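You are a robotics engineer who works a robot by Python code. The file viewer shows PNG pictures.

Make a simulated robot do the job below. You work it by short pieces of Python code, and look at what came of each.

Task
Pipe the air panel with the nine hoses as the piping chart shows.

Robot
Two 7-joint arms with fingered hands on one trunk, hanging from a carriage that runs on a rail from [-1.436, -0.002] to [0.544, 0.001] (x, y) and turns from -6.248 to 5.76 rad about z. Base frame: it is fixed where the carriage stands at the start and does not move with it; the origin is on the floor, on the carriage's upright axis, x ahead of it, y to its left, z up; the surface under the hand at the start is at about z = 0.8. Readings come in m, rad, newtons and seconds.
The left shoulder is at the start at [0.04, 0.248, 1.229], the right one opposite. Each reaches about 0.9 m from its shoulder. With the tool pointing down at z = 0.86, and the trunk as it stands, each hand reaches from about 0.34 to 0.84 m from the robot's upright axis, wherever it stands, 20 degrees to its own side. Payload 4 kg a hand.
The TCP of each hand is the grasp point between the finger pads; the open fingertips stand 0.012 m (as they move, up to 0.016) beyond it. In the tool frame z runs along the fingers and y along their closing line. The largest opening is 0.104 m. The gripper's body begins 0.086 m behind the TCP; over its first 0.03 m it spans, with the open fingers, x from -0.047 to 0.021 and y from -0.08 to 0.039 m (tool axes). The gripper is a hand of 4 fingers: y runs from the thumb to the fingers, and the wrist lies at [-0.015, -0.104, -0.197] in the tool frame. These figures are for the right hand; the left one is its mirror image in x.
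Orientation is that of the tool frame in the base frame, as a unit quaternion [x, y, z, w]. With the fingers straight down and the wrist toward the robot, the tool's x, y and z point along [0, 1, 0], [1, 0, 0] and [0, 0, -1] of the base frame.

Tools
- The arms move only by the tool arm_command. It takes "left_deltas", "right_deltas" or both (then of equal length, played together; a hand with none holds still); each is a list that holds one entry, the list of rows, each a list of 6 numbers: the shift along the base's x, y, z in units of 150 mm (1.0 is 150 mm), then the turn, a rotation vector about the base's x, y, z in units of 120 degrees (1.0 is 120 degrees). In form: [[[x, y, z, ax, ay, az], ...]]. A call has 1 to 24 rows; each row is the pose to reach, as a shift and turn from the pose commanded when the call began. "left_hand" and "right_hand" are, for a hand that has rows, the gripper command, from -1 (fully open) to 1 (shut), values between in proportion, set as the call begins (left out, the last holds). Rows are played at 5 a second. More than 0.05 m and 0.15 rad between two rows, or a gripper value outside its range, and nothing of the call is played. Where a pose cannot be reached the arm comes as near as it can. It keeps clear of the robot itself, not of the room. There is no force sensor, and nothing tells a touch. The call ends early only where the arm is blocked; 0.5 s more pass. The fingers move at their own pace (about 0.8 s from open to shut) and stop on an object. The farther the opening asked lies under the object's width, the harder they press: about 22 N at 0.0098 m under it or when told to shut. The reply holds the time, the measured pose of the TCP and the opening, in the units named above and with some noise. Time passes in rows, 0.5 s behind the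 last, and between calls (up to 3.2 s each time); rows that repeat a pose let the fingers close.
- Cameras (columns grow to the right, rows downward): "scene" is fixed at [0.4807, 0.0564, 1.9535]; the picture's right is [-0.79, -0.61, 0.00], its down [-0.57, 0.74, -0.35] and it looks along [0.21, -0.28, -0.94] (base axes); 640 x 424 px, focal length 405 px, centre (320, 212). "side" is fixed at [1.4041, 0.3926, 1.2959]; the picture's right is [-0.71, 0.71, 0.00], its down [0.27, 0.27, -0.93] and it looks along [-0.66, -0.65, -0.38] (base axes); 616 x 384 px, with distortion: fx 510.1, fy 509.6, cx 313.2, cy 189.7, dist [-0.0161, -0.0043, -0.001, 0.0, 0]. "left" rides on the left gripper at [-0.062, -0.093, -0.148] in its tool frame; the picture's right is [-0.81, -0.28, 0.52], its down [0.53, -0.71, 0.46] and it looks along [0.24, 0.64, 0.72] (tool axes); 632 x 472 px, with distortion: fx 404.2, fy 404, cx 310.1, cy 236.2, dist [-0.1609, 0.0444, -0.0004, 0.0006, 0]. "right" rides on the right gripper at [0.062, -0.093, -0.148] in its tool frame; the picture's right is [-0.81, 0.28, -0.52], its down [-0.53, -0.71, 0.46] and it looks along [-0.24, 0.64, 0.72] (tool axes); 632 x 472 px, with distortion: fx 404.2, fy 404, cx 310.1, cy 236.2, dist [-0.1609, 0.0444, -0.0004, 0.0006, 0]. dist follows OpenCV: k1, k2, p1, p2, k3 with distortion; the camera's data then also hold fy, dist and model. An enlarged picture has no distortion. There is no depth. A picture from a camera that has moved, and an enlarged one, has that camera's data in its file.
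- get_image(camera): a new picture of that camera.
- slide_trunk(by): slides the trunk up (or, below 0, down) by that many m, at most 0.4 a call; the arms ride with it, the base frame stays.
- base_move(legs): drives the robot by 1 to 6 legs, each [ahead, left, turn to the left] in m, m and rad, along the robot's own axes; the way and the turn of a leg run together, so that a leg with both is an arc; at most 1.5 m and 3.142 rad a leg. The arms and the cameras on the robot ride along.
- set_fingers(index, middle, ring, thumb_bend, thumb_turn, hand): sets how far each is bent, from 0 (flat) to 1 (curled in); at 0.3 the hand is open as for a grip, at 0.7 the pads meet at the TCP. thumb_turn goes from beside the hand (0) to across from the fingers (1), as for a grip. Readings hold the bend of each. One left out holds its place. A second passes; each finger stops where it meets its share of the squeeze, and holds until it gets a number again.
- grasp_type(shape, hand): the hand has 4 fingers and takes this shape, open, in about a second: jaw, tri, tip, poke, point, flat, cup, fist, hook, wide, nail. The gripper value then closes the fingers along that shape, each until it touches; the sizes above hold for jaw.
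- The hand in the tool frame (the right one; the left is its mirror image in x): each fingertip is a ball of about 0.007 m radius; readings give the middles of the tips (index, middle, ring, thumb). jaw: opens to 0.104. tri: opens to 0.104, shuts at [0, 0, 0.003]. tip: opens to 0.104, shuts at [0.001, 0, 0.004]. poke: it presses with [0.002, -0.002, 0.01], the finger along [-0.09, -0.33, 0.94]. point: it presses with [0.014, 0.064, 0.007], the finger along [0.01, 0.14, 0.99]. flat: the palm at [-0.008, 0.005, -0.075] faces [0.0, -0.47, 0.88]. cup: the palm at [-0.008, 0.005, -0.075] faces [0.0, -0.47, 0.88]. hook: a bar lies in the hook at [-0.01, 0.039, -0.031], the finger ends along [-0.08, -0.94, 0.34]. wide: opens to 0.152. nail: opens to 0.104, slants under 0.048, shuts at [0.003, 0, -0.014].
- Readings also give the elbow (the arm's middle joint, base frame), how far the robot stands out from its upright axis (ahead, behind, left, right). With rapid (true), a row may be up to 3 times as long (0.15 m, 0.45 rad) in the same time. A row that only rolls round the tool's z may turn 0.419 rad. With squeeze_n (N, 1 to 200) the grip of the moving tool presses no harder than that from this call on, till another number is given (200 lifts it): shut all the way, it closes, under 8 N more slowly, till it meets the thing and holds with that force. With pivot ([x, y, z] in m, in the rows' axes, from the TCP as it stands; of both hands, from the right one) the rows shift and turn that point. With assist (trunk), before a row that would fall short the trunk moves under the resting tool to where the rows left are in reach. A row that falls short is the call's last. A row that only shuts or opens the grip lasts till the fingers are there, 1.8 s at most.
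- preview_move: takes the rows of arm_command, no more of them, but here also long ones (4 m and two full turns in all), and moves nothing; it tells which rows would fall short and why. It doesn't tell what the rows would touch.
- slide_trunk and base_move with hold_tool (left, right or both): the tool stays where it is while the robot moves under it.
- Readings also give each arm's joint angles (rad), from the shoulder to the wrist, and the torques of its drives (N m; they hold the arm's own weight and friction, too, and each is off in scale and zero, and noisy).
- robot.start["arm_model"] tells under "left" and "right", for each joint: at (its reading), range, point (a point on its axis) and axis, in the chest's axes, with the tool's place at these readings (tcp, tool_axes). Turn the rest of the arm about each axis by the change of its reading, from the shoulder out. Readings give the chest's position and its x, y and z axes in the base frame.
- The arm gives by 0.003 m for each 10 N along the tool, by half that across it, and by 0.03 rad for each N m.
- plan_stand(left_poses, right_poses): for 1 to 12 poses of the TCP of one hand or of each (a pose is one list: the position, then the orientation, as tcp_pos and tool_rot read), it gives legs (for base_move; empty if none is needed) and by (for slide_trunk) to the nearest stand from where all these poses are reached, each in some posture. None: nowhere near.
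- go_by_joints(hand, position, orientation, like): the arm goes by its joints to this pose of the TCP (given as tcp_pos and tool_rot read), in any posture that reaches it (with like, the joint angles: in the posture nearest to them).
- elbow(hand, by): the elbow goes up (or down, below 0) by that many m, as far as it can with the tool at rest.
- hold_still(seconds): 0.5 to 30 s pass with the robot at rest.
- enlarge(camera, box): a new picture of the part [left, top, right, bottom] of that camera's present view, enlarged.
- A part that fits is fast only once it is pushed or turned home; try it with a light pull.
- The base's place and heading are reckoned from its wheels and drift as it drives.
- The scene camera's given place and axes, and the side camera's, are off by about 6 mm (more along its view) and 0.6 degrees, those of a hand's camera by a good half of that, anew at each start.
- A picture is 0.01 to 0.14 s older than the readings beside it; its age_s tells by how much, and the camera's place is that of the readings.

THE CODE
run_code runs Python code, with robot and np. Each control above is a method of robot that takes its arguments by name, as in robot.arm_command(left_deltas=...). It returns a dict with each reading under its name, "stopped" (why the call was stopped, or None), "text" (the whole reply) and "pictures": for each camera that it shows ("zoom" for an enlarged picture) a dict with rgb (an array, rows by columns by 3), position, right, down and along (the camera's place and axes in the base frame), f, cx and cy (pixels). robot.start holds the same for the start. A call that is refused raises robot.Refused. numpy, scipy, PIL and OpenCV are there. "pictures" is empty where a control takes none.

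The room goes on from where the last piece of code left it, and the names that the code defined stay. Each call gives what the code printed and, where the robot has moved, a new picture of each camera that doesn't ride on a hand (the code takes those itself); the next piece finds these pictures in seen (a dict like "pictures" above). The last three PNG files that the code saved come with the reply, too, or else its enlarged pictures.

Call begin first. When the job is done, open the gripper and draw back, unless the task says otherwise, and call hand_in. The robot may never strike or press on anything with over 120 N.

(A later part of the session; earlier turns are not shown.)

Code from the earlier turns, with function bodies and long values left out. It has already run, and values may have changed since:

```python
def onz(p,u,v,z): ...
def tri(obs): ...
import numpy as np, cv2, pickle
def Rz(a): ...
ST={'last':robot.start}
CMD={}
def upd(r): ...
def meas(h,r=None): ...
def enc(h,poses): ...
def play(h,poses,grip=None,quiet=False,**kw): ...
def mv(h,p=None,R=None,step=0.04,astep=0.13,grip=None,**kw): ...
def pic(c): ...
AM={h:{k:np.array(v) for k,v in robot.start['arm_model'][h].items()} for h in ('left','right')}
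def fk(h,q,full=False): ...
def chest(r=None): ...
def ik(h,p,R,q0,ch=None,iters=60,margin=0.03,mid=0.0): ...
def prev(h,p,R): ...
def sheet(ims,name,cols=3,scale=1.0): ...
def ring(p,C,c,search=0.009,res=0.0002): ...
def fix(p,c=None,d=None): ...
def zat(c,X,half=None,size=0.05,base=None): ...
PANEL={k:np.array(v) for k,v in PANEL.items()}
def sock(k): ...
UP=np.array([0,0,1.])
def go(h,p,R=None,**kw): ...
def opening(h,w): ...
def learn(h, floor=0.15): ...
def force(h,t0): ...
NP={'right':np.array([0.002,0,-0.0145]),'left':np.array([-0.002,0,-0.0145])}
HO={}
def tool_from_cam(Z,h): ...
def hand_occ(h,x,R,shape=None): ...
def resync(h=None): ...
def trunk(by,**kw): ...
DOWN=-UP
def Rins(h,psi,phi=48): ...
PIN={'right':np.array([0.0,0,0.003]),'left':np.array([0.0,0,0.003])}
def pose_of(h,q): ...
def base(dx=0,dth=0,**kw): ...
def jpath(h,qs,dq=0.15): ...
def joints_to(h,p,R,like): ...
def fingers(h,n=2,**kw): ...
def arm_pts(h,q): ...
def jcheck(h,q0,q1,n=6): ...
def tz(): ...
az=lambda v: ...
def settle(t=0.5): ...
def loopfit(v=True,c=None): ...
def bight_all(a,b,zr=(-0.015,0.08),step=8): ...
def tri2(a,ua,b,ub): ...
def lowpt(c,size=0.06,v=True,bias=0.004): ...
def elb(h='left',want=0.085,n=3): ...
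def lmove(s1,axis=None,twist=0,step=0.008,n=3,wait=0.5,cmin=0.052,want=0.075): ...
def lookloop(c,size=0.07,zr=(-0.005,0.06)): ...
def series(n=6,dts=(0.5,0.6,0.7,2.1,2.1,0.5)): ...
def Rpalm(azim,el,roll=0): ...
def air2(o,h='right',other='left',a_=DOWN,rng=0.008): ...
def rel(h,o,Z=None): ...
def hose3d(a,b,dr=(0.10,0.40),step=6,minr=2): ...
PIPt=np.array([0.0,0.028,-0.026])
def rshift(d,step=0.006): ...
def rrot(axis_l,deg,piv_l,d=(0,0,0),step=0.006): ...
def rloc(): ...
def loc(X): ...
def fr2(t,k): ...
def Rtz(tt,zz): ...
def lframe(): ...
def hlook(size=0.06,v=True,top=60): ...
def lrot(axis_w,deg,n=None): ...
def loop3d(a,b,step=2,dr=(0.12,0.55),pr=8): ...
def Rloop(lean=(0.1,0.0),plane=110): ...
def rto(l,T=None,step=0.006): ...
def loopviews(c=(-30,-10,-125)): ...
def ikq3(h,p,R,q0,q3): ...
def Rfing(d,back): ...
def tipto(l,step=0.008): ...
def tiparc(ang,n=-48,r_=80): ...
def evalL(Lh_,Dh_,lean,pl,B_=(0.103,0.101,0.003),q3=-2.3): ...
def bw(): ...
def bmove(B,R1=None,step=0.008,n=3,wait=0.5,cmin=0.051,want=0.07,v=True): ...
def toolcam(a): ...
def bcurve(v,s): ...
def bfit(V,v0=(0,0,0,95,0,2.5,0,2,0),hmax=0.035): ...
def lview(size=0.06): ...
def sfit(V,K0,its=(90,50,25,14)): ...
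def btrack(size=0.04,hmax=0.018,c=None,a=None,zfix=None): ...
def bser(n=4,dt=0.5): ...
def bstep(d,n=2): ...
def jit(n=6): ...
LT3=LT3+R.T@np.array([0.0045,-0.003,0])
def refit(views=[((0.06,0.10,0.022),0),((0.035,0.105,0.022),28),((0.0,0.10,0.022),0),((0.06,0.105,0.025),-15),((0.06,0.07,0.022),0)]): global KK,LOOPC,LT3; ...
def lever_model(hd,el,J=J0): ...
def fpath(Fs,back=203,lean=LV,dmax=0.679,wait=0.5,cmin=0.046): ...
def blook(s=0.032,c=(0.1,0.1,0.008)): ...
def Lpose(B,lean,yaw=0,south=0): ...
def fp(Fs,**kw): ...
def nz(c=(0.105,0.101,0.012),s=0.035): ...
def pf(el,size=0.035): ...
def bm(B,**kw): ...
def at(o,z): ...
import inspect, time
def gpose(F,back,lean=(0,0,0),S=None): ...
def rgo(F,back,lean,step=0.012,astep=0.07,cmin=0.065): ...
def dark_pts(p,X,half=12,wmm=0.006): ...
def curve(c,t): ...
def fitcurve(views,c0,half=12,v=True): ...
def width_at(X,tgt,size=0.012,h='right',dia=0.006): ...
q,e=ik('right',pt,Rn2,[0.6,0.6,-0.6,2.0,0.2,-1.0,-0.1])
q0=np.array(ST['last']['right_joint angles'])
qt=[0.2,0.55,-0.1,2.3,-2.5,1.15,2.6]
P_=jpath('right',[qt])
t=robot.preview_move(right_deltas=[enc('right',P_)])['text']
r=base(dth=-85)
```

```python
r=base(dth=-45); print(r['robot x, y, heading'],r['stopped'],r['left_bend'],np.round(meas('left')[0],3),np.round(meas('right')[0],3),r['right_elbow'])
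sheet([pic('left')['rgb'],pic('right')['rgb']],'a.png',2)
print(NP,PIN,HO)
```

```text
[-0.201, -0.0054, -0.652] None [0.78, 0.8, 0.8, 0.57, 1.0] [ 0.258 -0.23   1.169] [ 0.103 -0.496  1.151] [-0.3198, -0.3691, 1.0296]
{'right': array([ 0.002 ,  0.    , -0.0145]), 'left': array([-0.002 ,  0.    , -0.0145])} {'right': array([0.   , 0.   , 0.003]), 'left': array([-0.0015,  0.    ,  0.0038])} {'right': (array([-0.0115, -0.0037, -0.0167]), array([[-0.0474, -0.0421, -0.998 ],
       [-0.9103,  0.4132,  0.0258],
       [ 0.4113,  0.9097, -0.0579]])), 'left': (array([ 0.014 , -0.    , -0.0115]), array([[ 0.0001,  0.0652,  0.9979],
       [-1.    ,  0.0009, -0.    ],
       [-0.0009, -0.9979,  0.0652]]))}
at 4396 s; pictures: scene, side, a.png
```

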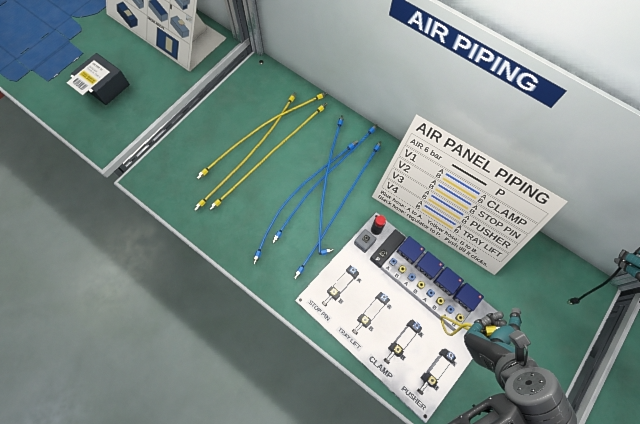

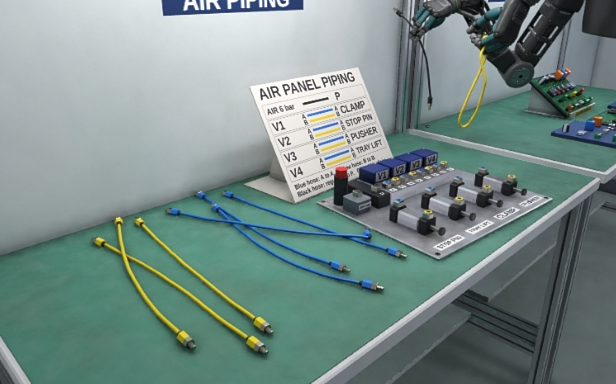

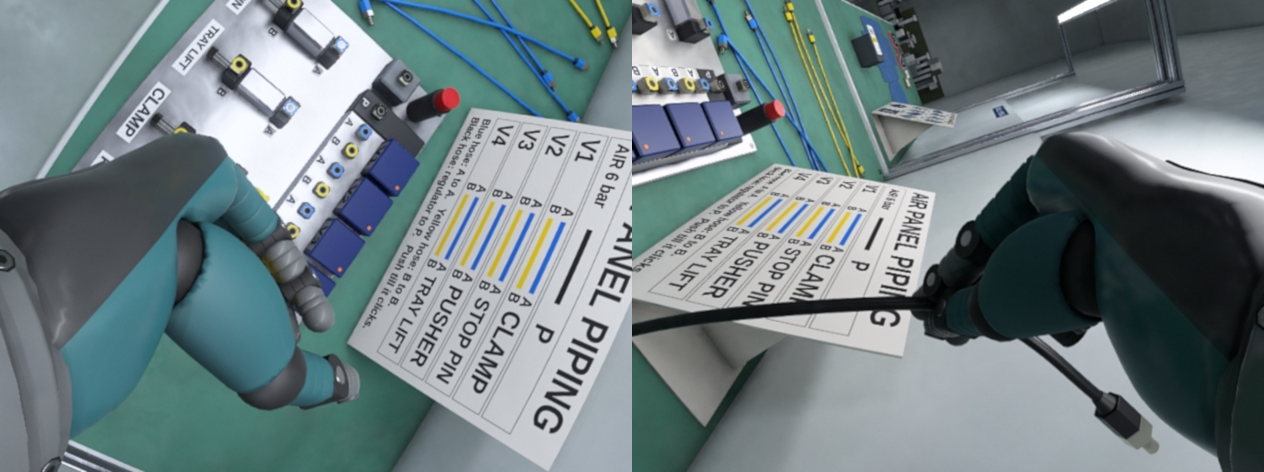

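```python
pl,Rl=CMD['left']; print(PIPt,np.round(Rl@PIPt,3),np.round(Rl@LT3,3),np.round(Rl,2))
print(np.round(np.array(ST['last']['left_fingertips'])@Rl.T,3))
sc=seen['scene']
for uv in ((500,315),(425,422),(297,300),(378,214),(618,290),(568,420)): print(uv,np.round(onz(fix(sc,'scene'),*uv,0.803),3))
R1=Rz(-25)@Rl
def lb(B,R,step=0.02):
    r=go('left',np.array(B)-R@LT3,R,step=step); print(np.round(meas('left')[0],3),r['left_joint angles'],r['left_bend'],r['left_elbow']); return r
lb((0.06,-0.30,0.93),R1)
lb((0.05,-0.36,0.815),R1,0.012)
settle(0.5)
z1=zat('side',(0.05,-0.3,0.9),size=0.2); z2=zat('scene',(0.05,-0.3,0.85),size=0.25)
sheet([z1['rgb'],z2['rgb']],'a.png',2)
```

```text
[ 0.     0.028 -0.026] [ 0.016  0.034 -0.008] [ 0.025  0.022 -0.19 ] [[-0.85  0.52 -0.04]
 [ 0.3   0.41 -0.86]
 [-0.43 -0.75 -0.5 ]]
[[-0.     0.004  0.014]
 [-0.013  0.012  0.011]
 [-0.026  0.019  0.007]
 [-0.018 -0.016  0.024]]
(500, 315) [ 0.149 -0.365  0.803]
(425, 422) [ 0.172 -0.012  0.803]
(297, 300) [ 0.621 -0.052  0.803]
(378, 214) [ 0.588 -0.403  0.803]
(618, 290) [-0.085 -0.633  0.803]
(568, 420) [-0.116 -0.239  0.803]
[ 0.028 -0.308  1.117] [1.344, 0.429, -1.492, 2.274, -2.215, 1.408, 0.073] [0.78, 0.8, 0.8, 0.57, 1.0] [0.2912, 0.0752, 1.2523]
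[ 0.018 -0.37   1.004] [1.189, 0.274, -1.662, 1.976, -2.45, 1.229, 0.049] [0.78, 0.8, 0.8, 0.57, 1.0] [0.2587, 0.0357, 1.1972]
at 4403 s; pictures: scene, side, a.png
```

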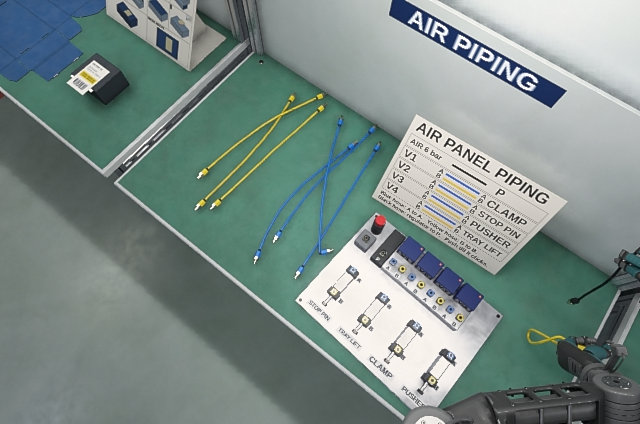

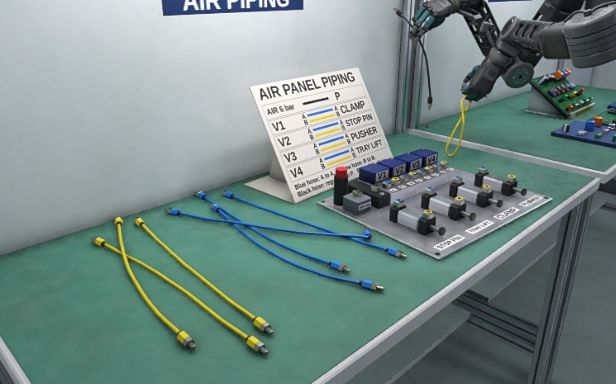

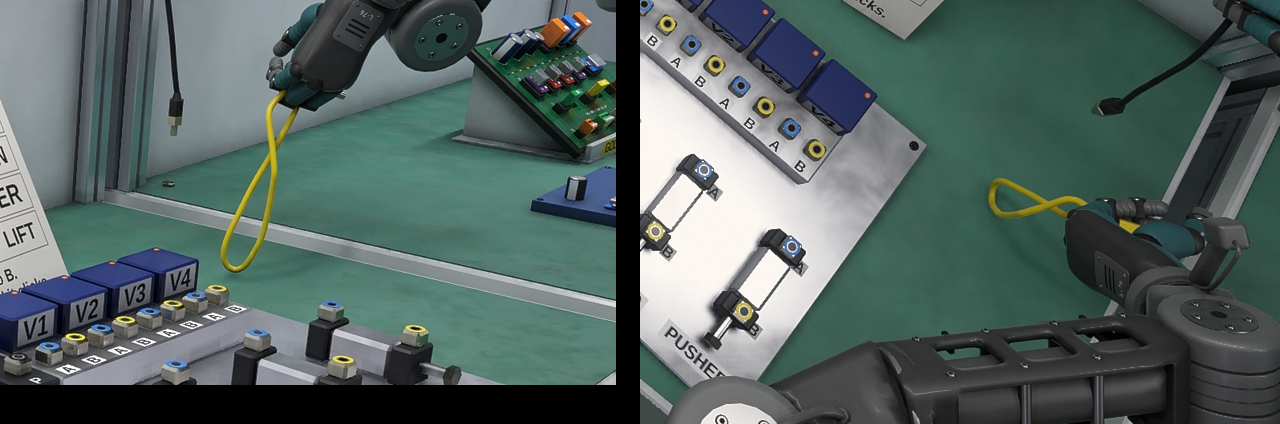

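```python
p0,R1=CMD['left']
poses=[(p0+DOWN*0.008,R1),(p0+np.array([0,0.004,-0.018]),R1)]
for th in np.radians(np.linspace(10,66,10)):
    poses.append((p0+np.array([0,0.175*np.sin(th),-0.018-0.175*(1-np.cos(th))]),R1))
print(np.round(poses[-1][0],3), robot.preview_move(left_deltas=[enc('left',poses)])['text'][:100])
r=play('left',poses); settle(0.5); print(r['left_joint angles'],r['left_bend'])
z1=zat('side',(0.05,-0.28,0.86),size=0.16); z2=zat('scene',(0.05,-0.28,0.83),size=0.2)
sheet([z1['rgb'],z2['rgb']],'a.png',2)
```

```text
[ 0.018 -0.21   0.883] left hand would fall short: row 11, 12 (row 11: joint 5 at its end (1 is at the shoulder); short by 
!! left stopped: None err 0.0186 0.005
]
right_joint angles: [0.19, 0.379, -0.037, 2.307, -2.546, 1.246, 2.47]
right_joint torques: [10.52, 3.0, 3.56, 6.62, 0.2, -0.94, -0.01]
right_elbow: [-0.3232, -0.3696, 1.0316]
left joints allow a turn about the tool's z of: [0.0, -5.236]
trunk travel left (down, up): [-0.442, 0.321]
robot x, y, heading: [-0.201, -0.0054, -0.652]
stands out: [0.561, 0.094, 0.434, 0.436]
chest position: [-0.199, -0.0004, 1.3191]
chest axes: [[0.793, -0.6092, -0.0001], [0.6092, 0.793, 0.0001], [0.0, -0.0001, 1.0]]
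[1.389, 0.415, -2.278, 2.231, -2.862, 1.019, 0.59] [0.78, 0.8, 0.8, 0.57, 1.0]
at 4407 s; pictures: scene, side, a.png
```

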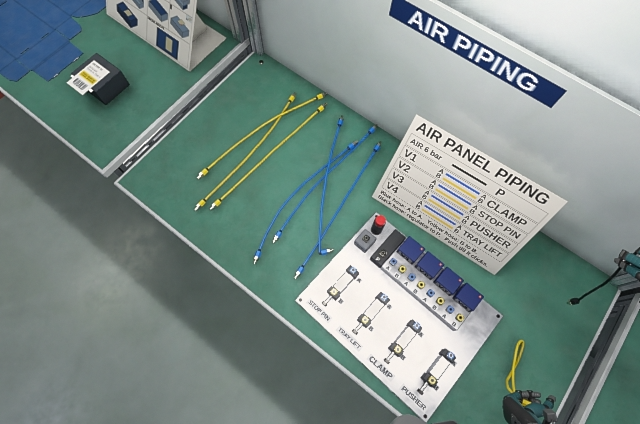

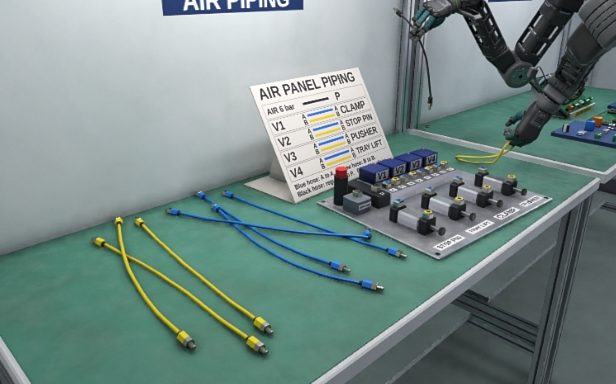

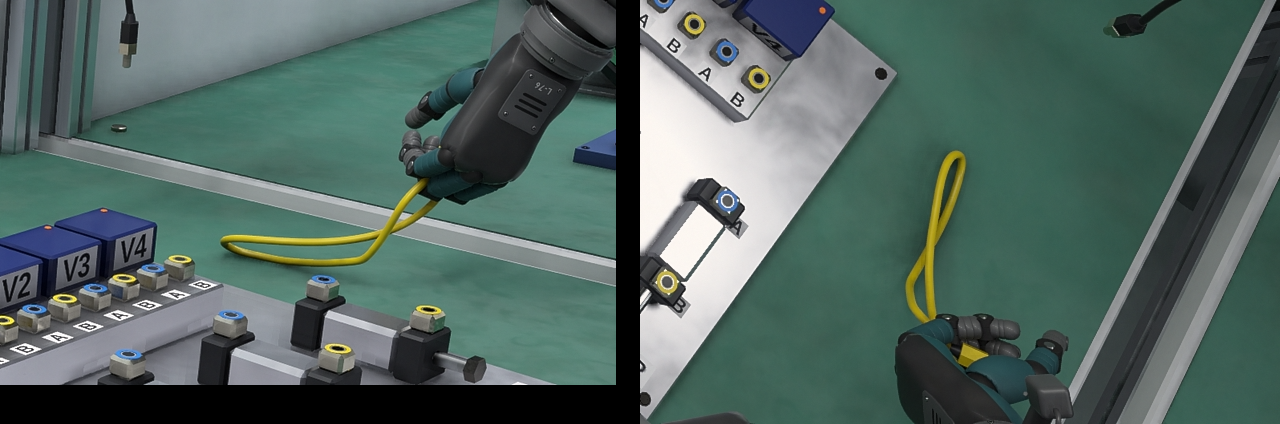

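```python
resync(); p0,R1=CMD['left']
r=go('left',np.array([0.05,-0.215,0.878]),Rz(28)@R1,step=0.01,astep=0.06); print(r['left_joint angles'],np.round(meas('left')[0],3))
fingers('left',1,ring=0.55); fingers('left',1,ring=0.4); settle(0.5)
z1=zat('side',(0.06,-0.28,0.85),size=0.16); z2=zat('scene',(0.06,-0.28,0.83),size=0.2)
sheet([z1['rgb'],z2['rgb']],'a.png',2); print(ST['last']['left_bend'])
```

```text
[1.309, 0.3, -2.267, 2.171, -2.82, 1.325, 1.033] [ 0.052 -0.214  0.879]
[0.78, 0.8, 0.4, 0.55, 1.0]
at 4413 s; pictures: scene, side, a.png
```

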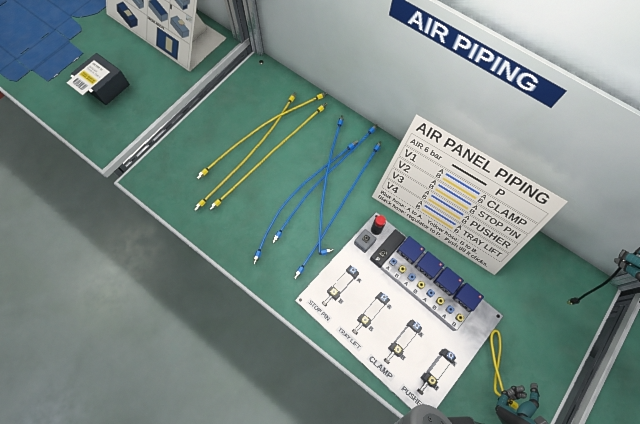

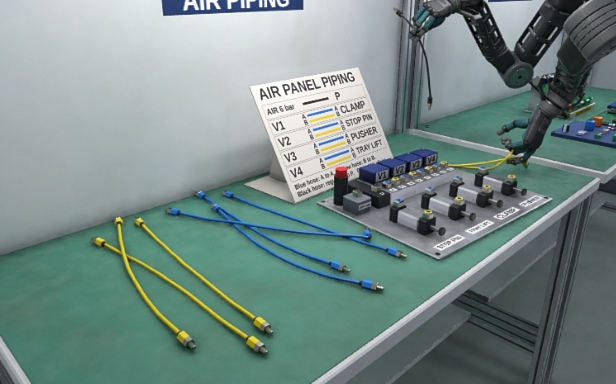

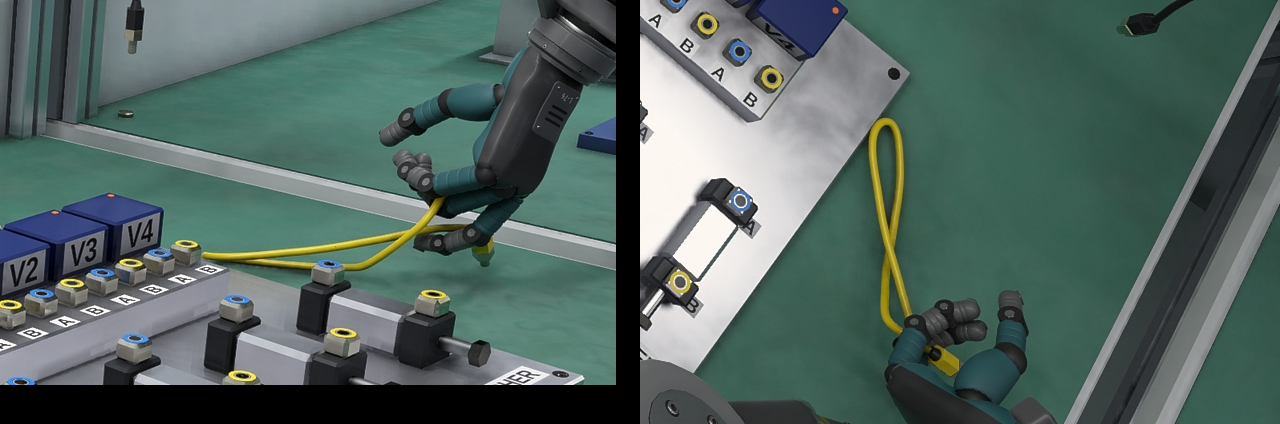

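```python
p0,R1=CMD['left']
r=go('left',p0+np.array([-0.005,0.0,0.03]),R1,step=0.008)
for b_ in (0.25,0.1):
    T_=fingers('left',1,ring=b_); print(np.round(meas('left')[0]+T_@meas('left')[1].T,3)[2])
settle(0.8)
z1=zat('side',(0.06,-0.26,0.85),size=0.16); z2=zat('scene',(0.06,-0.26,0.83),size=0.2)
sheet([z1['rgb'],z2['rgb']],'a.png',2); print(ST['last']['left_bend'])
```

```text
[ 0.053 -0.175  0.847]
[ 0.061 -0.157  0.836]
[0.78, 0.8, 0.1, 0.51, 1.0]
at 4419 s; pictures: scene, side, a.png
```

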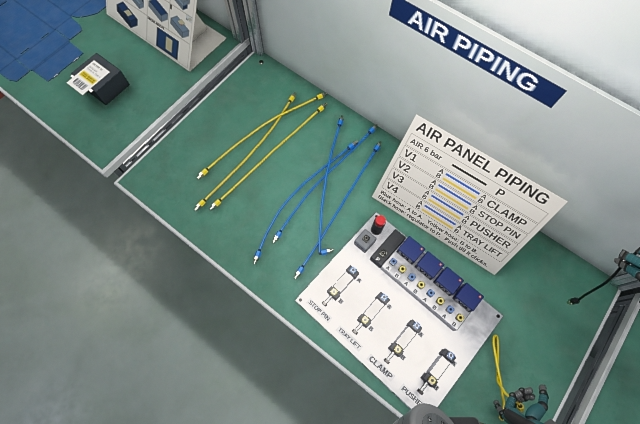

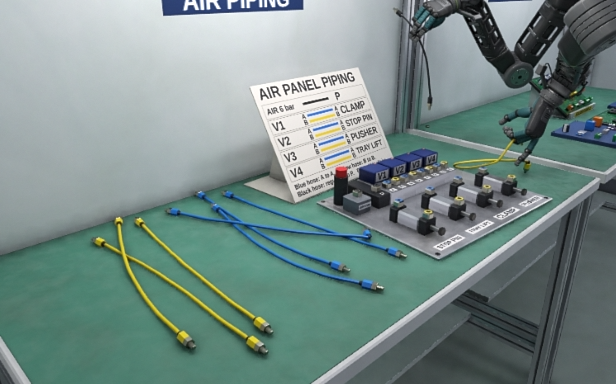

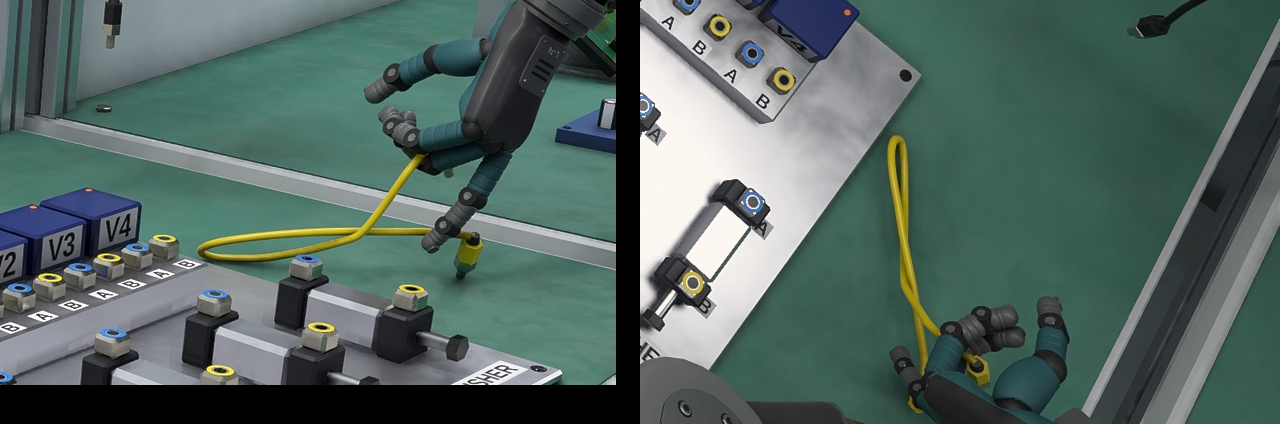

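```python
for b_ in (0.55,0.35,0.1):
    T_=fingers('left',1,middle=b_)
settle(0.8)
z1=zat('side',(0.06,-0.26,0.85),size=0.16); z2=zat('scene',(0.06,-0.26,0.83),size=0.2)
sheet([z1['rgb'],z2['rgb']],'a.png',2); print(ST['last']['left_bend'])
```

```text
[0.78, 0.1, 0.1, 0.47, 1.0]
at 4423 s; pictures: scene, side, a.png
```

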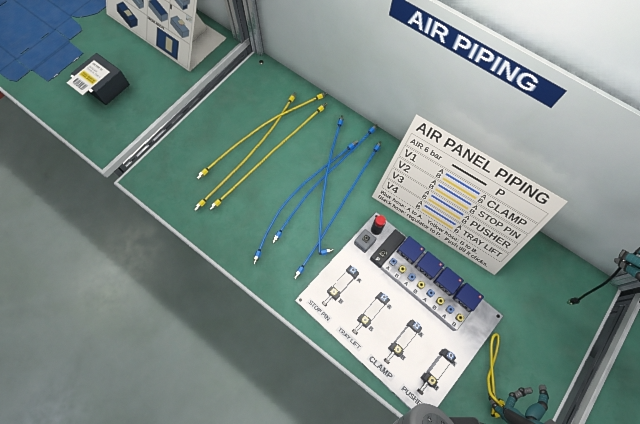

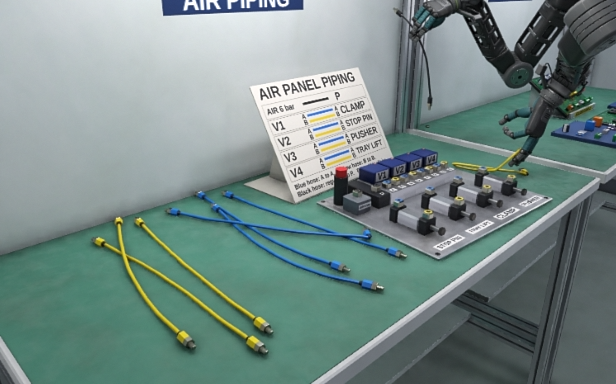

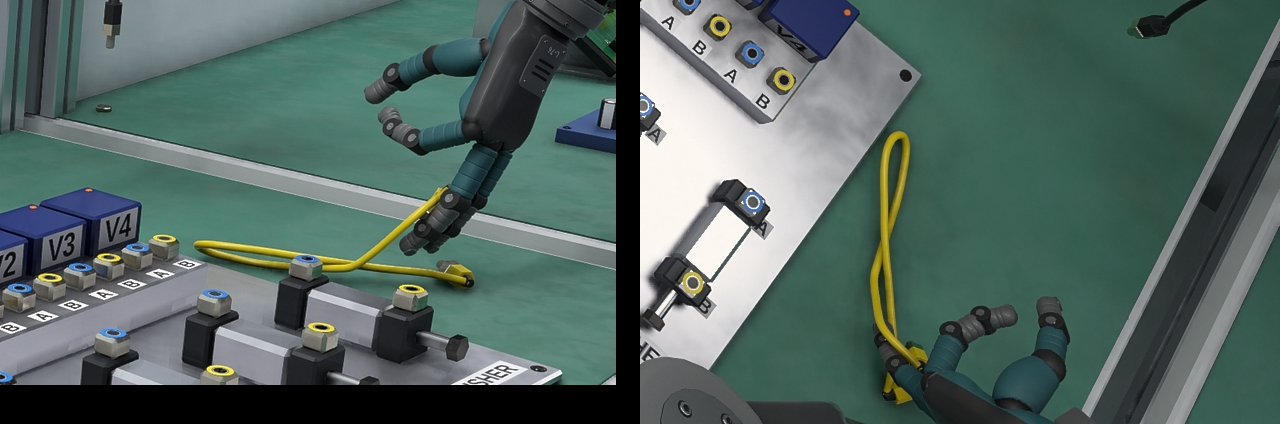

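```python
p0,R1=CMD['left']
r=go('left',p0+np.array([0.035,0.015,0.012]),Rz(-8)@R1,step=0.008); print(r and r['left_joint angles'])
r=go('left',p0+np.array([0.05,0.01,0.06]),step=0.008)
settle(0.8)
z1=zat('side',(0.06,-0.24,0.85),size=0.16); z2=zat('scene',(0.06,-0.24,0.83),size=0.2)
sheet([z1['rgb'],z2['rgb']],'a.png',2); print(ST['last']['left_joint angles'])
```

```text
[1.478, 0.457, -2.313, 2.302, -2.812, 1.178, 0.888]
[1.602, 0.52, -2.267, 2.384, -2.686, 1.161, 0.827]
at 4427 s; pictures: scene, side, a.png
```

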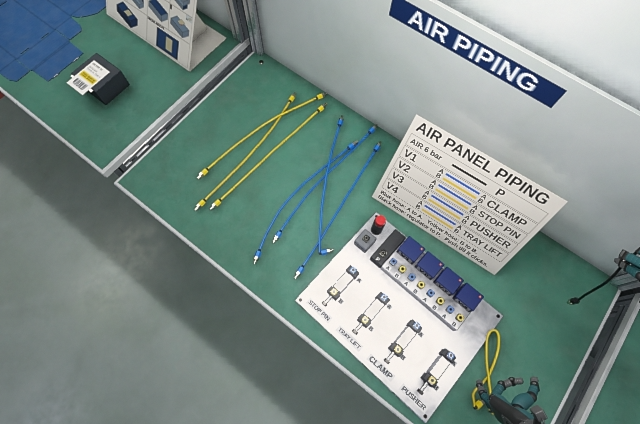

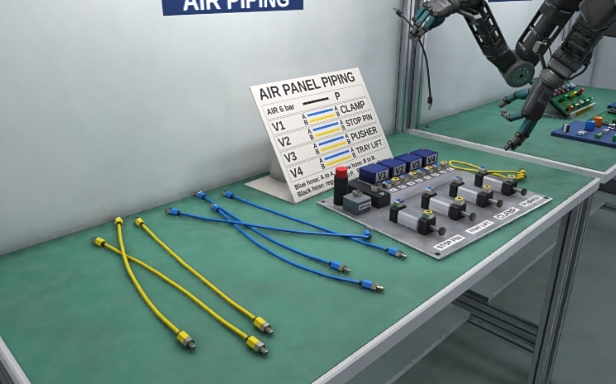

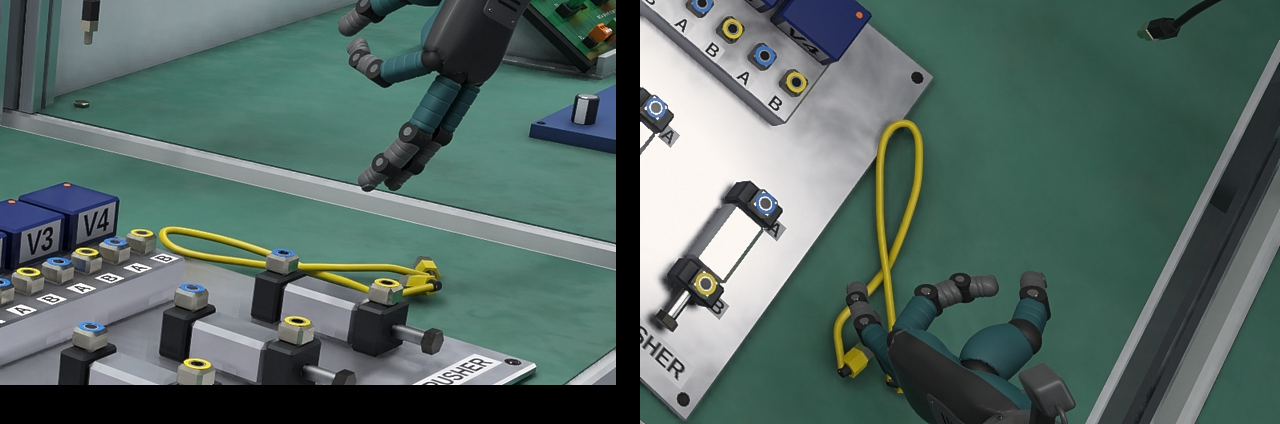

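```python
p0,R1=CMD['left']
r=go('left',p0+np.array([0.06,-0.06,0.16]),step=0.02); print(r and r['left_joint angles'])
upd(robot.grasp_type(shape='tri',hand='left'))
r=base(dth=42); print(r['robot x, y, heading'],r['stopped'],np.round(meas('left')[0],3),np.round(meas('right')[0],3),r['left_elbow'],r['right_elbow'])
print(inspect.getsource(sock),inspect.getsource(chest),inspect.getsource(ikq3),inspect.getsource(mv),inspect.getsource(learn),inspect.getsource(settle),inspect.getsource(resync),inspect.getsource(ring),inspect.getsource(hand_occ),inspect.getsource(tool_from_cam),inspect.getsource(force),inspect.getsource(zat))
print({k:np.round(sock(k),4).tolist() for k in PANEL})
```

```text
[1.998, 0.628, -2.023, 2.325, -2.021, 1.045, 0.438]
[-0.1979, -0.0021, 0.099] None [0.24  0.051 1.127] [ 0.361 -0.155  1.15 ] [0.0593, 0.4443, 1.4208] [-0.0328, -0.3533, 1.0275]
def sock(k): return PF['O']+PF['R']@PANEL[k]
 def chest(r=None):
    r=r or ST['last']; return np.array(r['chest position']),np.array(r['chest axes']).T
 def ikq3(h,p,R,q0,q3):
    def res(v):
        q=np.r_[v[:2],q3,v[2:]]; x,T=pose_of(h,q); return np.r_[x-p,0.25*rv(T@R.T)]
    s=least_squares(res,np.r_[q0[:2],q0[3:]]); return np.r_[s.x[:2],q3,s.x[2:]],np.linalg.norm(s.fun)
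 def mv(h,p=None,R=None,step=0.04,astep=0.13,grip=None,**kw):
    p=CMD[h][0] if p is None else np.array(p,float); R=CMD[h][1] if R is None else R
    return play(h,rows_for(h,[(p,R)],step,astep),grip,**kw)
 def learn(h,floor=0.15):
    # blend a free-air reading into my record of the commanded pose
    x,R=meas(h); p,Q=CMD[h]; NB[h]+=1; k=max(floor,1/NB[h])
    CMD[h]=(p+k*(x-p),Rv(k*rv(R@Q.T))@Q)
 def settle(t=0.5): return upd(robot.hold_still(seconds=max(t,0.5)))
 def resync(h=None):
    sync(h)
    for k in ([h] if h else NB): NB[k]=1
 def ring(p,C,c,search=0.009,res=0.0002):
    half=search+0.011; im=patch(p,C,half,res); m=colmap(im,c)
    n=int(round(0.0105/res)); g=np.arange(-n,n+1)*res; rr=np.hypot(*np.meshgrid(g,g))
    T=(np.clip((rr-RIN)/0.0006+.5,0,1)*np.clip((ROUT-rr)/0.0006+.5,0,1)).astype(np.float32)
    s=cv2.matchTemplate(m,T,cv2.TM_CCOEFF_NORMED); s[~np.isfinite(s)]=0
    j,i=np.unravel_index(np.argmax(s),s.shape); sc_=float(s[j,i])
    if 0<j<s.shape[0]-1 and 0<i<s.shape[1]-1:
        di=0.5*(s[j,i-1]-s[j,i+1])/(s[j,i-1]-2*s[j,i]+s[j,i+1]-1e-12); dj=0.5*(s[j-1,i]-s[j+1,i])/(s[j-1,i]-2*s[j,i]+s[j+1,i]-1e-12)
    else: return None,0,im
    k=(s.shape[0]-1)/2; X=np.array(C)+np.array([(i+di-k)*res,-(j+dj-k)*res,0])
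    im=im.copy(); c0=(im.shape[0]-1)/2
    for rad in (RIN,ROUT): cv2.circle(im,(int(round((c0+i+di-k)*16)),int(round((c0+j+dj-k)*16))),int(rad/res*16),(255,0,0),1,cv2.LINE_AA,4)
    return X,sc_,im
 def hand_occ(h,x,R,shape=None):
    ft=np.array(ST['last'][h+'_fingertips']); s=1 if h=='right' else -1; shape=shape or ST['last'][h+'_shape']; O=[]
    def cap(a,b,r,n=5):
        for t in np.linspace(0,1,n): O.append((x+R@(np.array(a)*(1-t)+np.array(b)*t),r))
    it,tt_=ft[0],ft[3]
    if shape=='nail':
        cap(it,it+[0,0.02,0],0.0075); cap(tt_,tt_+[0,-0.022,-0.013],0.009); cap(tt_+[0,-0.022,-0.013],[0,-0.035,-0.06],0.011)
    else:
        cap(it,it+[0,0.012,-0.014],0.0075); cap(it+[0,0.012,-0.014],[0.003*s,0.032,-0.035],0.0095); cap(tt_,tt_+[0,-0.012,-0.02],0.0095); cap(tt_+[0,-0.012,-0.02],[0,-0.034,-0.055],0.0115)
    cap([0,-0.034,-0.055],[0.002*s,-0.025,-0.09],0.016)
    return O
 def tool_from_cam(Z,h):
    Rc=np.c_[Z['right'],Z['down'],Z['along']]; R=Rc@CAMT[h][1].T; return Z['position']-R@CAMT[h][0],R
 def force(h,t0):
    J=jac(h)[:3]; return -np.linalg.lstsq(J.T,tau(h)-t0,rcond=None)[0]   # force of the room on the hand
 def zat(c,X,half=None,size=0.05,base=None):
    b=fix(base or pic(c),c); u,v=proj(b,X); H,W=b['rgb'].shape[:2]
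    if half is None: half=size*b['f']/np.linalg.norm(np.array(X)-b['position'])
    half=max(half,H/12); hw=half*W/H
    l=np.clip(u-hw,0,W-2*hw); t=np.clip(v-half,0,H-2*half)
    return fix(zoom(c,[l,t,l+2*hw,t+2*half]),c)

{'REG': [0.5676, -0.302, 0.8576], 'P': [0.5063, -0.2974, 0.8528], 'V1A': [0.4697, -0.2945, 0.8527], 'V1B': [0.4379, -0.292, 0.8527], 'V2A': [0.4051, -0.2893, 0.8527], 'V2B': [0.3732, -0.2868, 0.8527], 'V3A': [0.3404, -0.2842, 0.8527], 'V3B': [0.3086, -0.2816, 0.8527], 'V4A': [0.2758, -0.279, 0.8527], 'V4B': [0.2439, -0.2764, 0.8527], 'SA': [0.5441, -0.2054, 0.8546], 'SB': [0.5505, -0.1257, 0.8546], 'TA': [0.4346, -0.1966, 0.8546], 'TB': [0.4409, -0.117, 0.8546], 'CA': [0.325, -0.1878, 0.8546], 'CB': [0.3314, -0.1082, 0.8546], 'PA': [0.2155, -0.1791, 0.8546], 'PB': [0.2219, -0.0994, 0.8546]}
at 4434 s; pictures: scene, side
```

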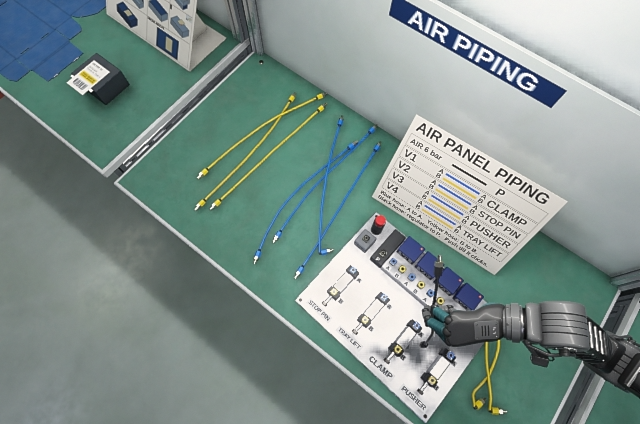

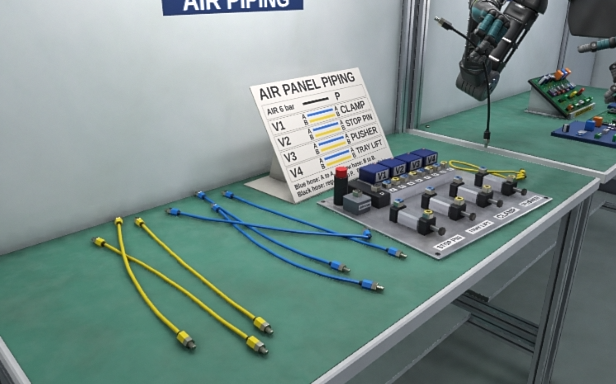

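```python
def CH(x,th,z): return np.array([x,0,z]),Rz(th)
def body_pts(h,q,ch):
    c,C=ch; p,T,P,A=fk(h,q,True); S,E,W=c+C@P[1],c+C@P[3],c+C@P[5]; X=c+C@p; R=C@T; s=1 if h=='right' else -1
    pts=[(S+(E-S)*t,0.06) for t in (0.4,0.7,1)]+[(E+(W-E)*t,0.055) for t in (0.33,0.66,1)]+[(X+R@[0.062*s,-0.093,-0.148],0.025),(X+R@[-0.012*s,-0.05,-0.14],0.04)]
    return pts,E,W
def boxd(p,lo,hi): return np.linalg.norm(np.maximum(0,np.maximum(np.array(lo)-p,p-np.array(hi))))
def env_clear(p):
    d=[p[1]+0.655, p[2]-0.80 if p[1]<0.03 else np.hypot(p[1]-0.03,max(0,p[2]-0.8)), np.hypot(p[0]+0.105,p[1]+0.61)-0.05]
    zs=np.linspace(0.8,1.065,8); d.append(min(boxd(p,[0.19,-0.66,z-0.02],[0.65,-0.437-0.565*(z-0.8),z]) for z in zs))
    d.append(boxd(p,[0.22,-0.385,0.8],[0.49,-0.305,0.872])); d.append(boxd(p,[0.19,-0.31,0.8],[0.6,-0.07,0.857])); d.append(boxd(p,[0.54,-0.38,0.8],[0.585,-0.335,0.897]))
    d.append(boxd(p,[-0.9,-0.6,0.8],[-0.28,-0.05,0.97]))
    return min(d)
def qclear(h,q,ch): return min(env_clear(p)-r for p,r in body_pts(h,q,ch)[0])
def qmarg(h,q): lo,hi=AM[h]['range'].T; return float(np.minimum(q-lo,hi-q).min())
def sols(h,p,R,ch,q3s=(-2.0,-1.6,-1.2,-0.8,-0.4,0.0),seed=None):
    out=[]
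    for q3 in q3s:
        for s5,s6,s7 in ((0,-1,0),(-1.2,-1,-1),(1.2,-1,1)) if seed is None else (seed,):
            q,e=ik(h,p,R,[0.5-q3*0.4,0.6,q3,1.6,s5,s6,s7],ch=ch,iters=40)
            if e<0.001 and all(np.abs(q-o[2]).max()>0.25 for o in out): out.append((qmarg(h,q),qclear(h,q,ch),q))
    return out
def insp(h,k,psi,phi=48,up=0.0):
    R=Rins(h,psi,phi); return sock(k)+UP*(0.016+up)-R@[0,0,0.003],R
t_=time.time()
for k,xs in (('REG',(0.0,0.1)),('V2B',(-0.2,-0.1)),('V4B',(-0.3,-0.2))):
    for x in xs:
        for th in (-10,-30):
            for z in (1.25,1.38):
                S_=sols('right',*insp('right',k,170),CH(x,th,z),q3s=(-1.6,-0.8,0))
                S_.sort(key=lambda s:-min(s[0],0.5)-4*min(s[1],0.03))
                print(k,x,th,z,[(round(m,2),round(c,3),np.round(q,1).tolist()) for m,c,q in S_[:2]])
print(time.time()-t_)
```

```text
REG 0.0 -10 1.25 [(0.54, np.float64(0.032), [1.4, 1.0, -2.0, 1.7, 0.5, -0.0, -0.2]), (0.59, np.float64(0.032), [1.4, 1.0, -2.0, 1.7, 1.1, -0.0, -0.7])]
REG 0.0 -10 1.38 [(0.94, np.float64(0.032), [0.9, 0.8, -1.6, 1.4, -0.1, 0.1, 0.1]), (0.81, np.float64(0.032), [1.0, 0.8, -1.8, 1.4, 0.6, 0.1, -0.4])]
REG 0.0 -30 1.25 [(0.8, np.float64(0.032), [1.2, 0.5, -1.7, 1.3, 2.1, -0.3, -1.9]), (0.7, np.float64(0.032), [0.7, 0.3, -0.8, 1.3, 1.3, -0.8, -1.8])]
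REG 0.0 -30 1.38 [(0.65, np.float64(0.032), [0.8, 0.2, -1.2, 0.9, 1.9, -0.5, -2.3]), (0.46, np.float64(0.032), [1.2, 0.2, -2.1, 0.9, 0.4, 0.3, -0.0])]
REG 0.1 -10 1.25 [(0.5, np.float64(0.032), [-0.1, 0.8, -0.3, 2.0, 1.1, -0.7, -1.5]), (0.5, np.float64(0.032), [-0.1, 0.4, -0.0, 2.0, 1.0, -1.0, -1.8])]
REG 0.1 -10 1.38 [(0.83, np.float64(0.032), [0.6, 1.0, -1.4, 1.7, -0.4, -0.0, 0.3]), (0.83, np.float64(0.032), [0.6, 1.0, -1.4, 1.7, 0.2, -0.0, -0.4])]
REG 0.1 -30 1.25 [(0.67, np.float64(0.032), [1.3, 0.7, -1.9, 1.7, 1.5, -0.1, -1.4]), (0.79, np.float64(0.032), [0.5, 0.6, -0.8, 1.7, 1.2, -0.7, -1.6])]
REG 0.1 -30 1.38 [(0.67, np.float64(0.032), [1.1, 0.6, -1.9, 1.4, 0.1, 0.1, -0.1]), (0.56, np.float64(0.032), [1.1, 0.5, -2.0, 1.4, 0.6, 0.1, -0.5])]
V2B -0.2 -10 1.25 [(0.68, np.float64(0.029), [0.2, 0.3, -0.1, 1.7, 0.9, -1.0, -1.8]), (0.83, np.float64(0.029), [0.3, 0.6, -0.5, 1.7, 1.1, -0.7, -1.6])]
V2B -0.2 -10 1.38 [(0.84, np.float64(0.029), [1.0, 0.8, -1.7, 1.3, 0.5, 0.1, -0.4]), (0.97, np.float64(0.029), [0.6, 0.7, -1.2, 1.3, 1.8, -0.2, -2.0])]
V2B -0.2 -30 1.25 [(0.83, np.float64(0.029), [1.2, 0.4, -1.7, 1.3, 2.0, -0.3, -1.8]), (0.8, np.float64(0.029), [0.9, 0.4, -1.2, 1.3, 1.5, -0.5, -1.7])]
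V2B -0.2 -30 1.38 [(0.61, np.float64(0.029), [0.8, 0.2, -1.3, 0.9, 2.0, -0.4, -2.4]), (0.47, np.float64(0.029), [1.2, 0.2, -2.1, 0.9, 0.4, 0.3, -0.0])]
V2B -0.1 -10 1.25 [(0.51, np.float64(0.029), [-0.1, 0.4, -0.1, 2.0, 1.0, -1.0, -1.8]), (0.51, np.float64(0.029), [-0.0, 0.8, -0.3, 2.0, 1.1, -0.7, -1.5])]
V2B -0.1 -10 1.38 [(0.85, np.float64(0.029), [0.0, 0.7, -0.5, 1.7, 1.3, -0.4, -1.9]), (0.85, np.float64(0.009), [0.6, 1.0, -1.4, 1.7, -0.4, -0.0, 0.3])]
V2B -0.1 -30 1.25 [(0.52, np.float64(0.029), [0.2, 0.1, -0.3, 1.7, 0.9, -1.1, -1.9]), (0.8, np.float64(0.029), [0.5, 0.5, -0.8, 1.7, 1.2, -0.7, -1.6])]
V2B -0.1 -30 1.38 [(0.69, np.float64(0.029), [1.1, 0.5, -1.9, 1.4, 0.1, 0.1, -0.1]), (0.95, np.float64(0.029), [0.8, 0.5, -1.4, 1.4, 1.8, -0.3, -2.1])]
V4B -0.3 -10 1.25 [(0.72, np.float64(0.024), [0.4, 0.8, -0.7, 1.8, 1.1, -0.6, -1.4]), (0.72, np.float64(0.017), [0.8, 1.0, -1.2, 1.8, 1.1, -0.3, -1.1])]
V4B -0.3 -10 1.38 [(0.93, np.float64(0.076), [0.2, 0.5, -0.5, 1.5, 1.3, -0.5, -1.9]), (1.0, np.float64(0.019), [0.8, 0.8, -1.6, 1.5, -0.2, 0.0, 0.2])]
V4B -0.3 -30 1.25 [(0.83, np.float64(0.053), [1.2, 0.5, -1.7, 1.4, 1.7, -0.2, -1.6]), (0.88, np.float64(0.049), [0.9, 0.5, -1.3, 1.4, 1.4, -0.5, -1.6])]
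V4B -0.3 -30 1.38 [(0.57, np.float64(0.081), [1.1, 0.3, -2.0, 1.1, 0.3, 0.2, -0.1]), (0.72, np.float64(0.087), [0.8, 0.3, -1.3, 1.1, 1.9, -0.4, -2.2])]
V4B -0.2 -10 1.25 [(0.41, np.float64(0.021), [0.1, 1.1, -0.7, 2.1, 0.9, -0.4, -1.1]), (0.41, np.float64(-0.006), [-0.1, 0.8, -0.3, 2.1, 1.0, -0.7, -1.5])]
V4B -0.2 -10 1.38 [(0.76, np.float64(0.08), [-0.1, 0.8, -0.6, 1.8, 1.2, -0.4, -1.8]), (0.76, np.float64(-0.0), [0.4, 1.0, -1.2, 1.8, 0.5, -0.1, -0.8])]
V4B -0.2 -30 1.25 [(0.69, np.float64(0.047), [0.8, 0.8, -1.3, 1.8, 1.2, -0.4, -1.3]), (0.69, np.float64(0.012), [1.1, 0.8, -1.7, 1.8, 1.1, -0.2, -1.0])]
V4B -0.2 -30 1.38 [(1.02, np.float64(0.057), [0.8, 0.6, -1.5, 1.5, 1.6, -0.2, -1.9]), (0.75, np.float64(0.054), [0.2, 0.4, -0.7, 1.5, 1.2, -0.7, -2.1])]
1.1671526432037354
at 4434 s; pictures: none, as the robot has not moved
```

```python
trunk(1.38-tz())
r=base(dx=0.5); print(r['robot x, y, heading'],r['stopped'],np.round(meas('right')[0],3),r['right_opening'])
QN=np.array([0.3,0.6,-0.5,1.7,1.1,-0.7,-1.6])
p,R=pose_of('left',QN); print(np.round(p,3),np.round(R,2))
jcheck('left',ST['last']['left_joint angles'],QN,5)
try:
    r=joints_to('left',p,R,QN); print(r['left_joint angles'],r['stopped'])
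except robot.Refused as ex: print(ex)
```

```text
[0.3135, 0.0041, 0.102] None [ 0.872 -0.154  1.213] 0.0002
[0.901 0.223 1.001] [[ 0.64  0.08  0.77]
 [ 0.06 -1.    0.05]
 [ 0.77  0.01 -0.64]]
[0.75 0.05 1.19] elb [0.57 0.45 1.48] wr [0.62 0.12 1.36]
[ 0.67 -0.1   1.25] elb [0.59 0.44 1.38] wr [0.66 0.1  1.36]
[ 0.79 -0.08  1.38] elb [0.57 0.44 1.27] wr [0.72 0.13 1.33]
[0.96 0.09 1.26] elb [0.51 0.44 1.18] wr [0.76 0.2  1.26]
[0.9  0.22 1.  ] elb [0.42 0.43 1.13] wr [0.75 0.32 1.14]
[0.316, 0.616, -0.527, 1.698, 1.103, -0.681, -1.581] None
at 4467 s; pictures: scene, side
```

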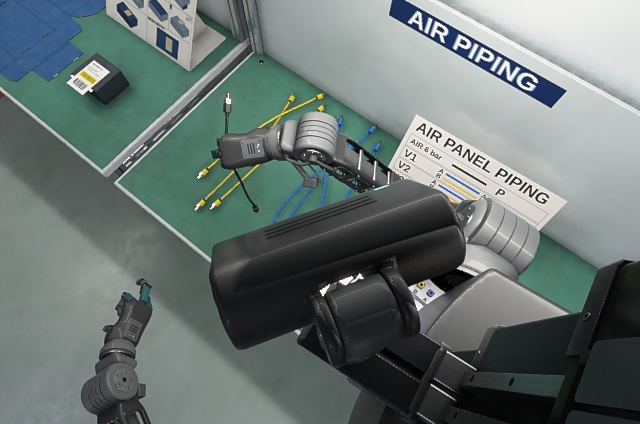

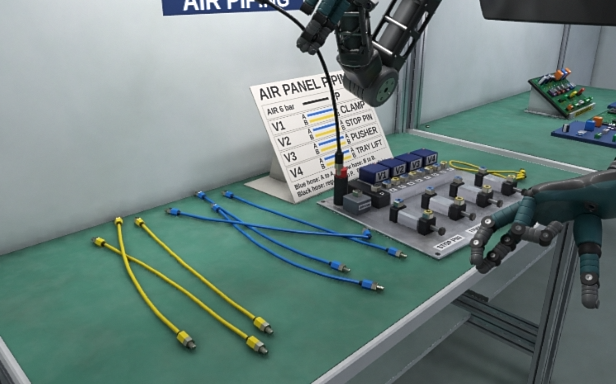

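```python
r=base(dth=-17); print(r['robot x, y, heading'],r['stopped'],np.round(meas('right')[0],3),r['right_elbow'])
p,R=CMD['right']; r=go('right',np.array([0.91,-0.30,1.10]),R,step=0.01); print(r and (r['right_joint angles'],r['right_elbow']))
settle(5)
zs=zat('side',(0.83,-0.22,0.98),size=0.16); zc=zat('scene',(0.83,-0.22,0.95),size=0.16)
sheet([zs['rgb'],zc['rgb']],'a.png',2)
```

```text
[0.3117, 0.0007, -0.2] None [ 0.801 -0.312  1.213] [0.3646, -0.3812, 1.0902]
([0.279, 0.264, -0.197, 1.841, -2.628, 0.899, 2.313], [0.3987, -0.3503, 1.0851])
at 4479 s; pictures: scene, side, a.png
```

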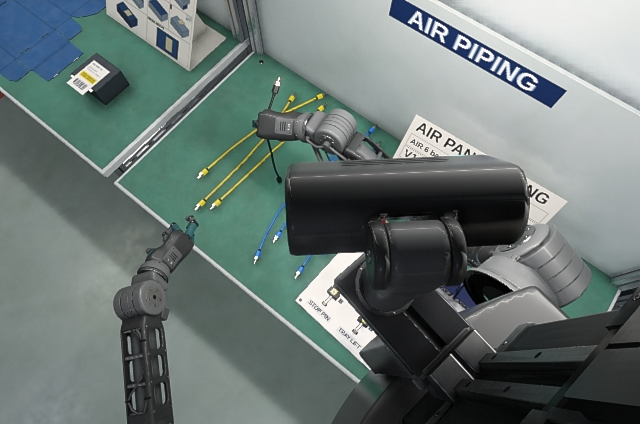

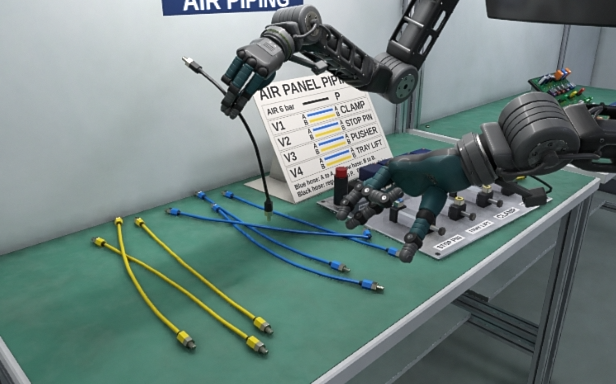

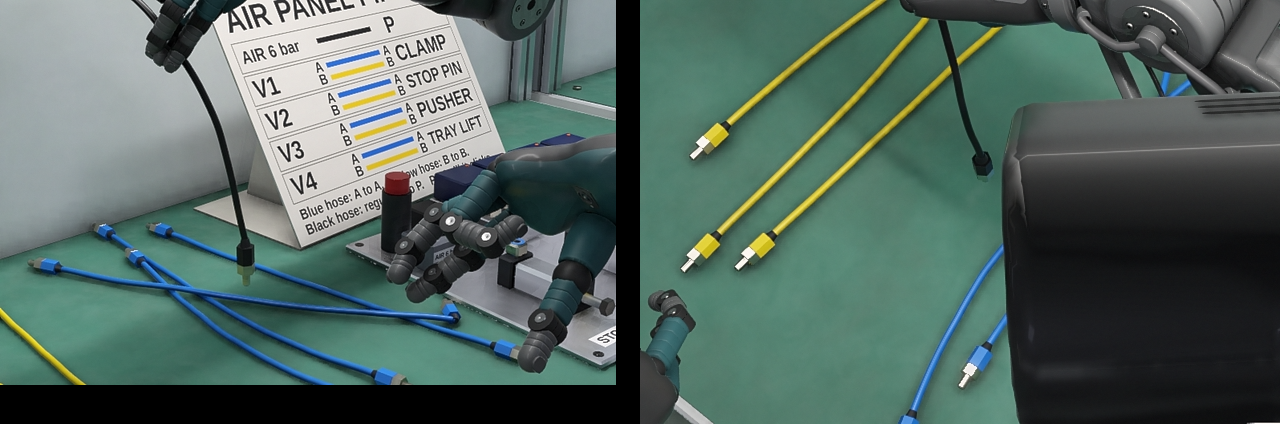

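```python
o,e=tri([(zs,246,276),(zc,343,175)]); print(o,e)
PHI=48; D0=0.0155
def pre(h,o,Rg,back,d=D0): return o-(Rg@plug_a(h))*d-Rg@PIN[h]-Rg[:,2]*back
def plug_a(h,phi=None):
    f=np.radians(PHI if phi is None else phi); return np.array([np.sin(f)*(1 if h=='right' else -1),0,np.cos(f)])
PIN={'right':np.array([0.0,0,0.0035]),'left':np.array([0.0,0,0.0035])}
Rg=Rins('left',150)
p=pre('left',o,Rg,0.06); print(p, prev('left',p,Rg)[:60])
r=go('left',p+np.array([0.0,0.06,0.02]),Rg,step=0.025,grip=opening('left',0.045)); r=go('left',p,Rg,step=0.015); learn('left'); settle(1); learn('left')
print(r['left_joint angles'],r['left_fingertips'])
o1,Q,ims=air2(o,'left',None,rng=0.015)
sheet(ims+[pic('left')['rgb']],'a.png',2)
```

```text
[ 0.8565 -0.2716  0.8944] [0.0005, 0.0005]
[ 0.8157 -0.248   0.9524] every row is in reach
left fingertips at the last pose, as n
[0.459, 0.087, -0.878, 1.414, 0.763, -0.7, -1.506] [[-0.0089, 0.0312, 0.0035], [0.0083, 0.0302, 0.0045], [0.0249, -0.0068, -0.0556], [-0.0004, -0.0318, 0.0024]]
mono [ 0.8592 -0.2692  0.8965] [-0.02  0.04 -1.  ] 0.77 corner az 32.8
at 4484 s; pictures: scene, side, a.png
```

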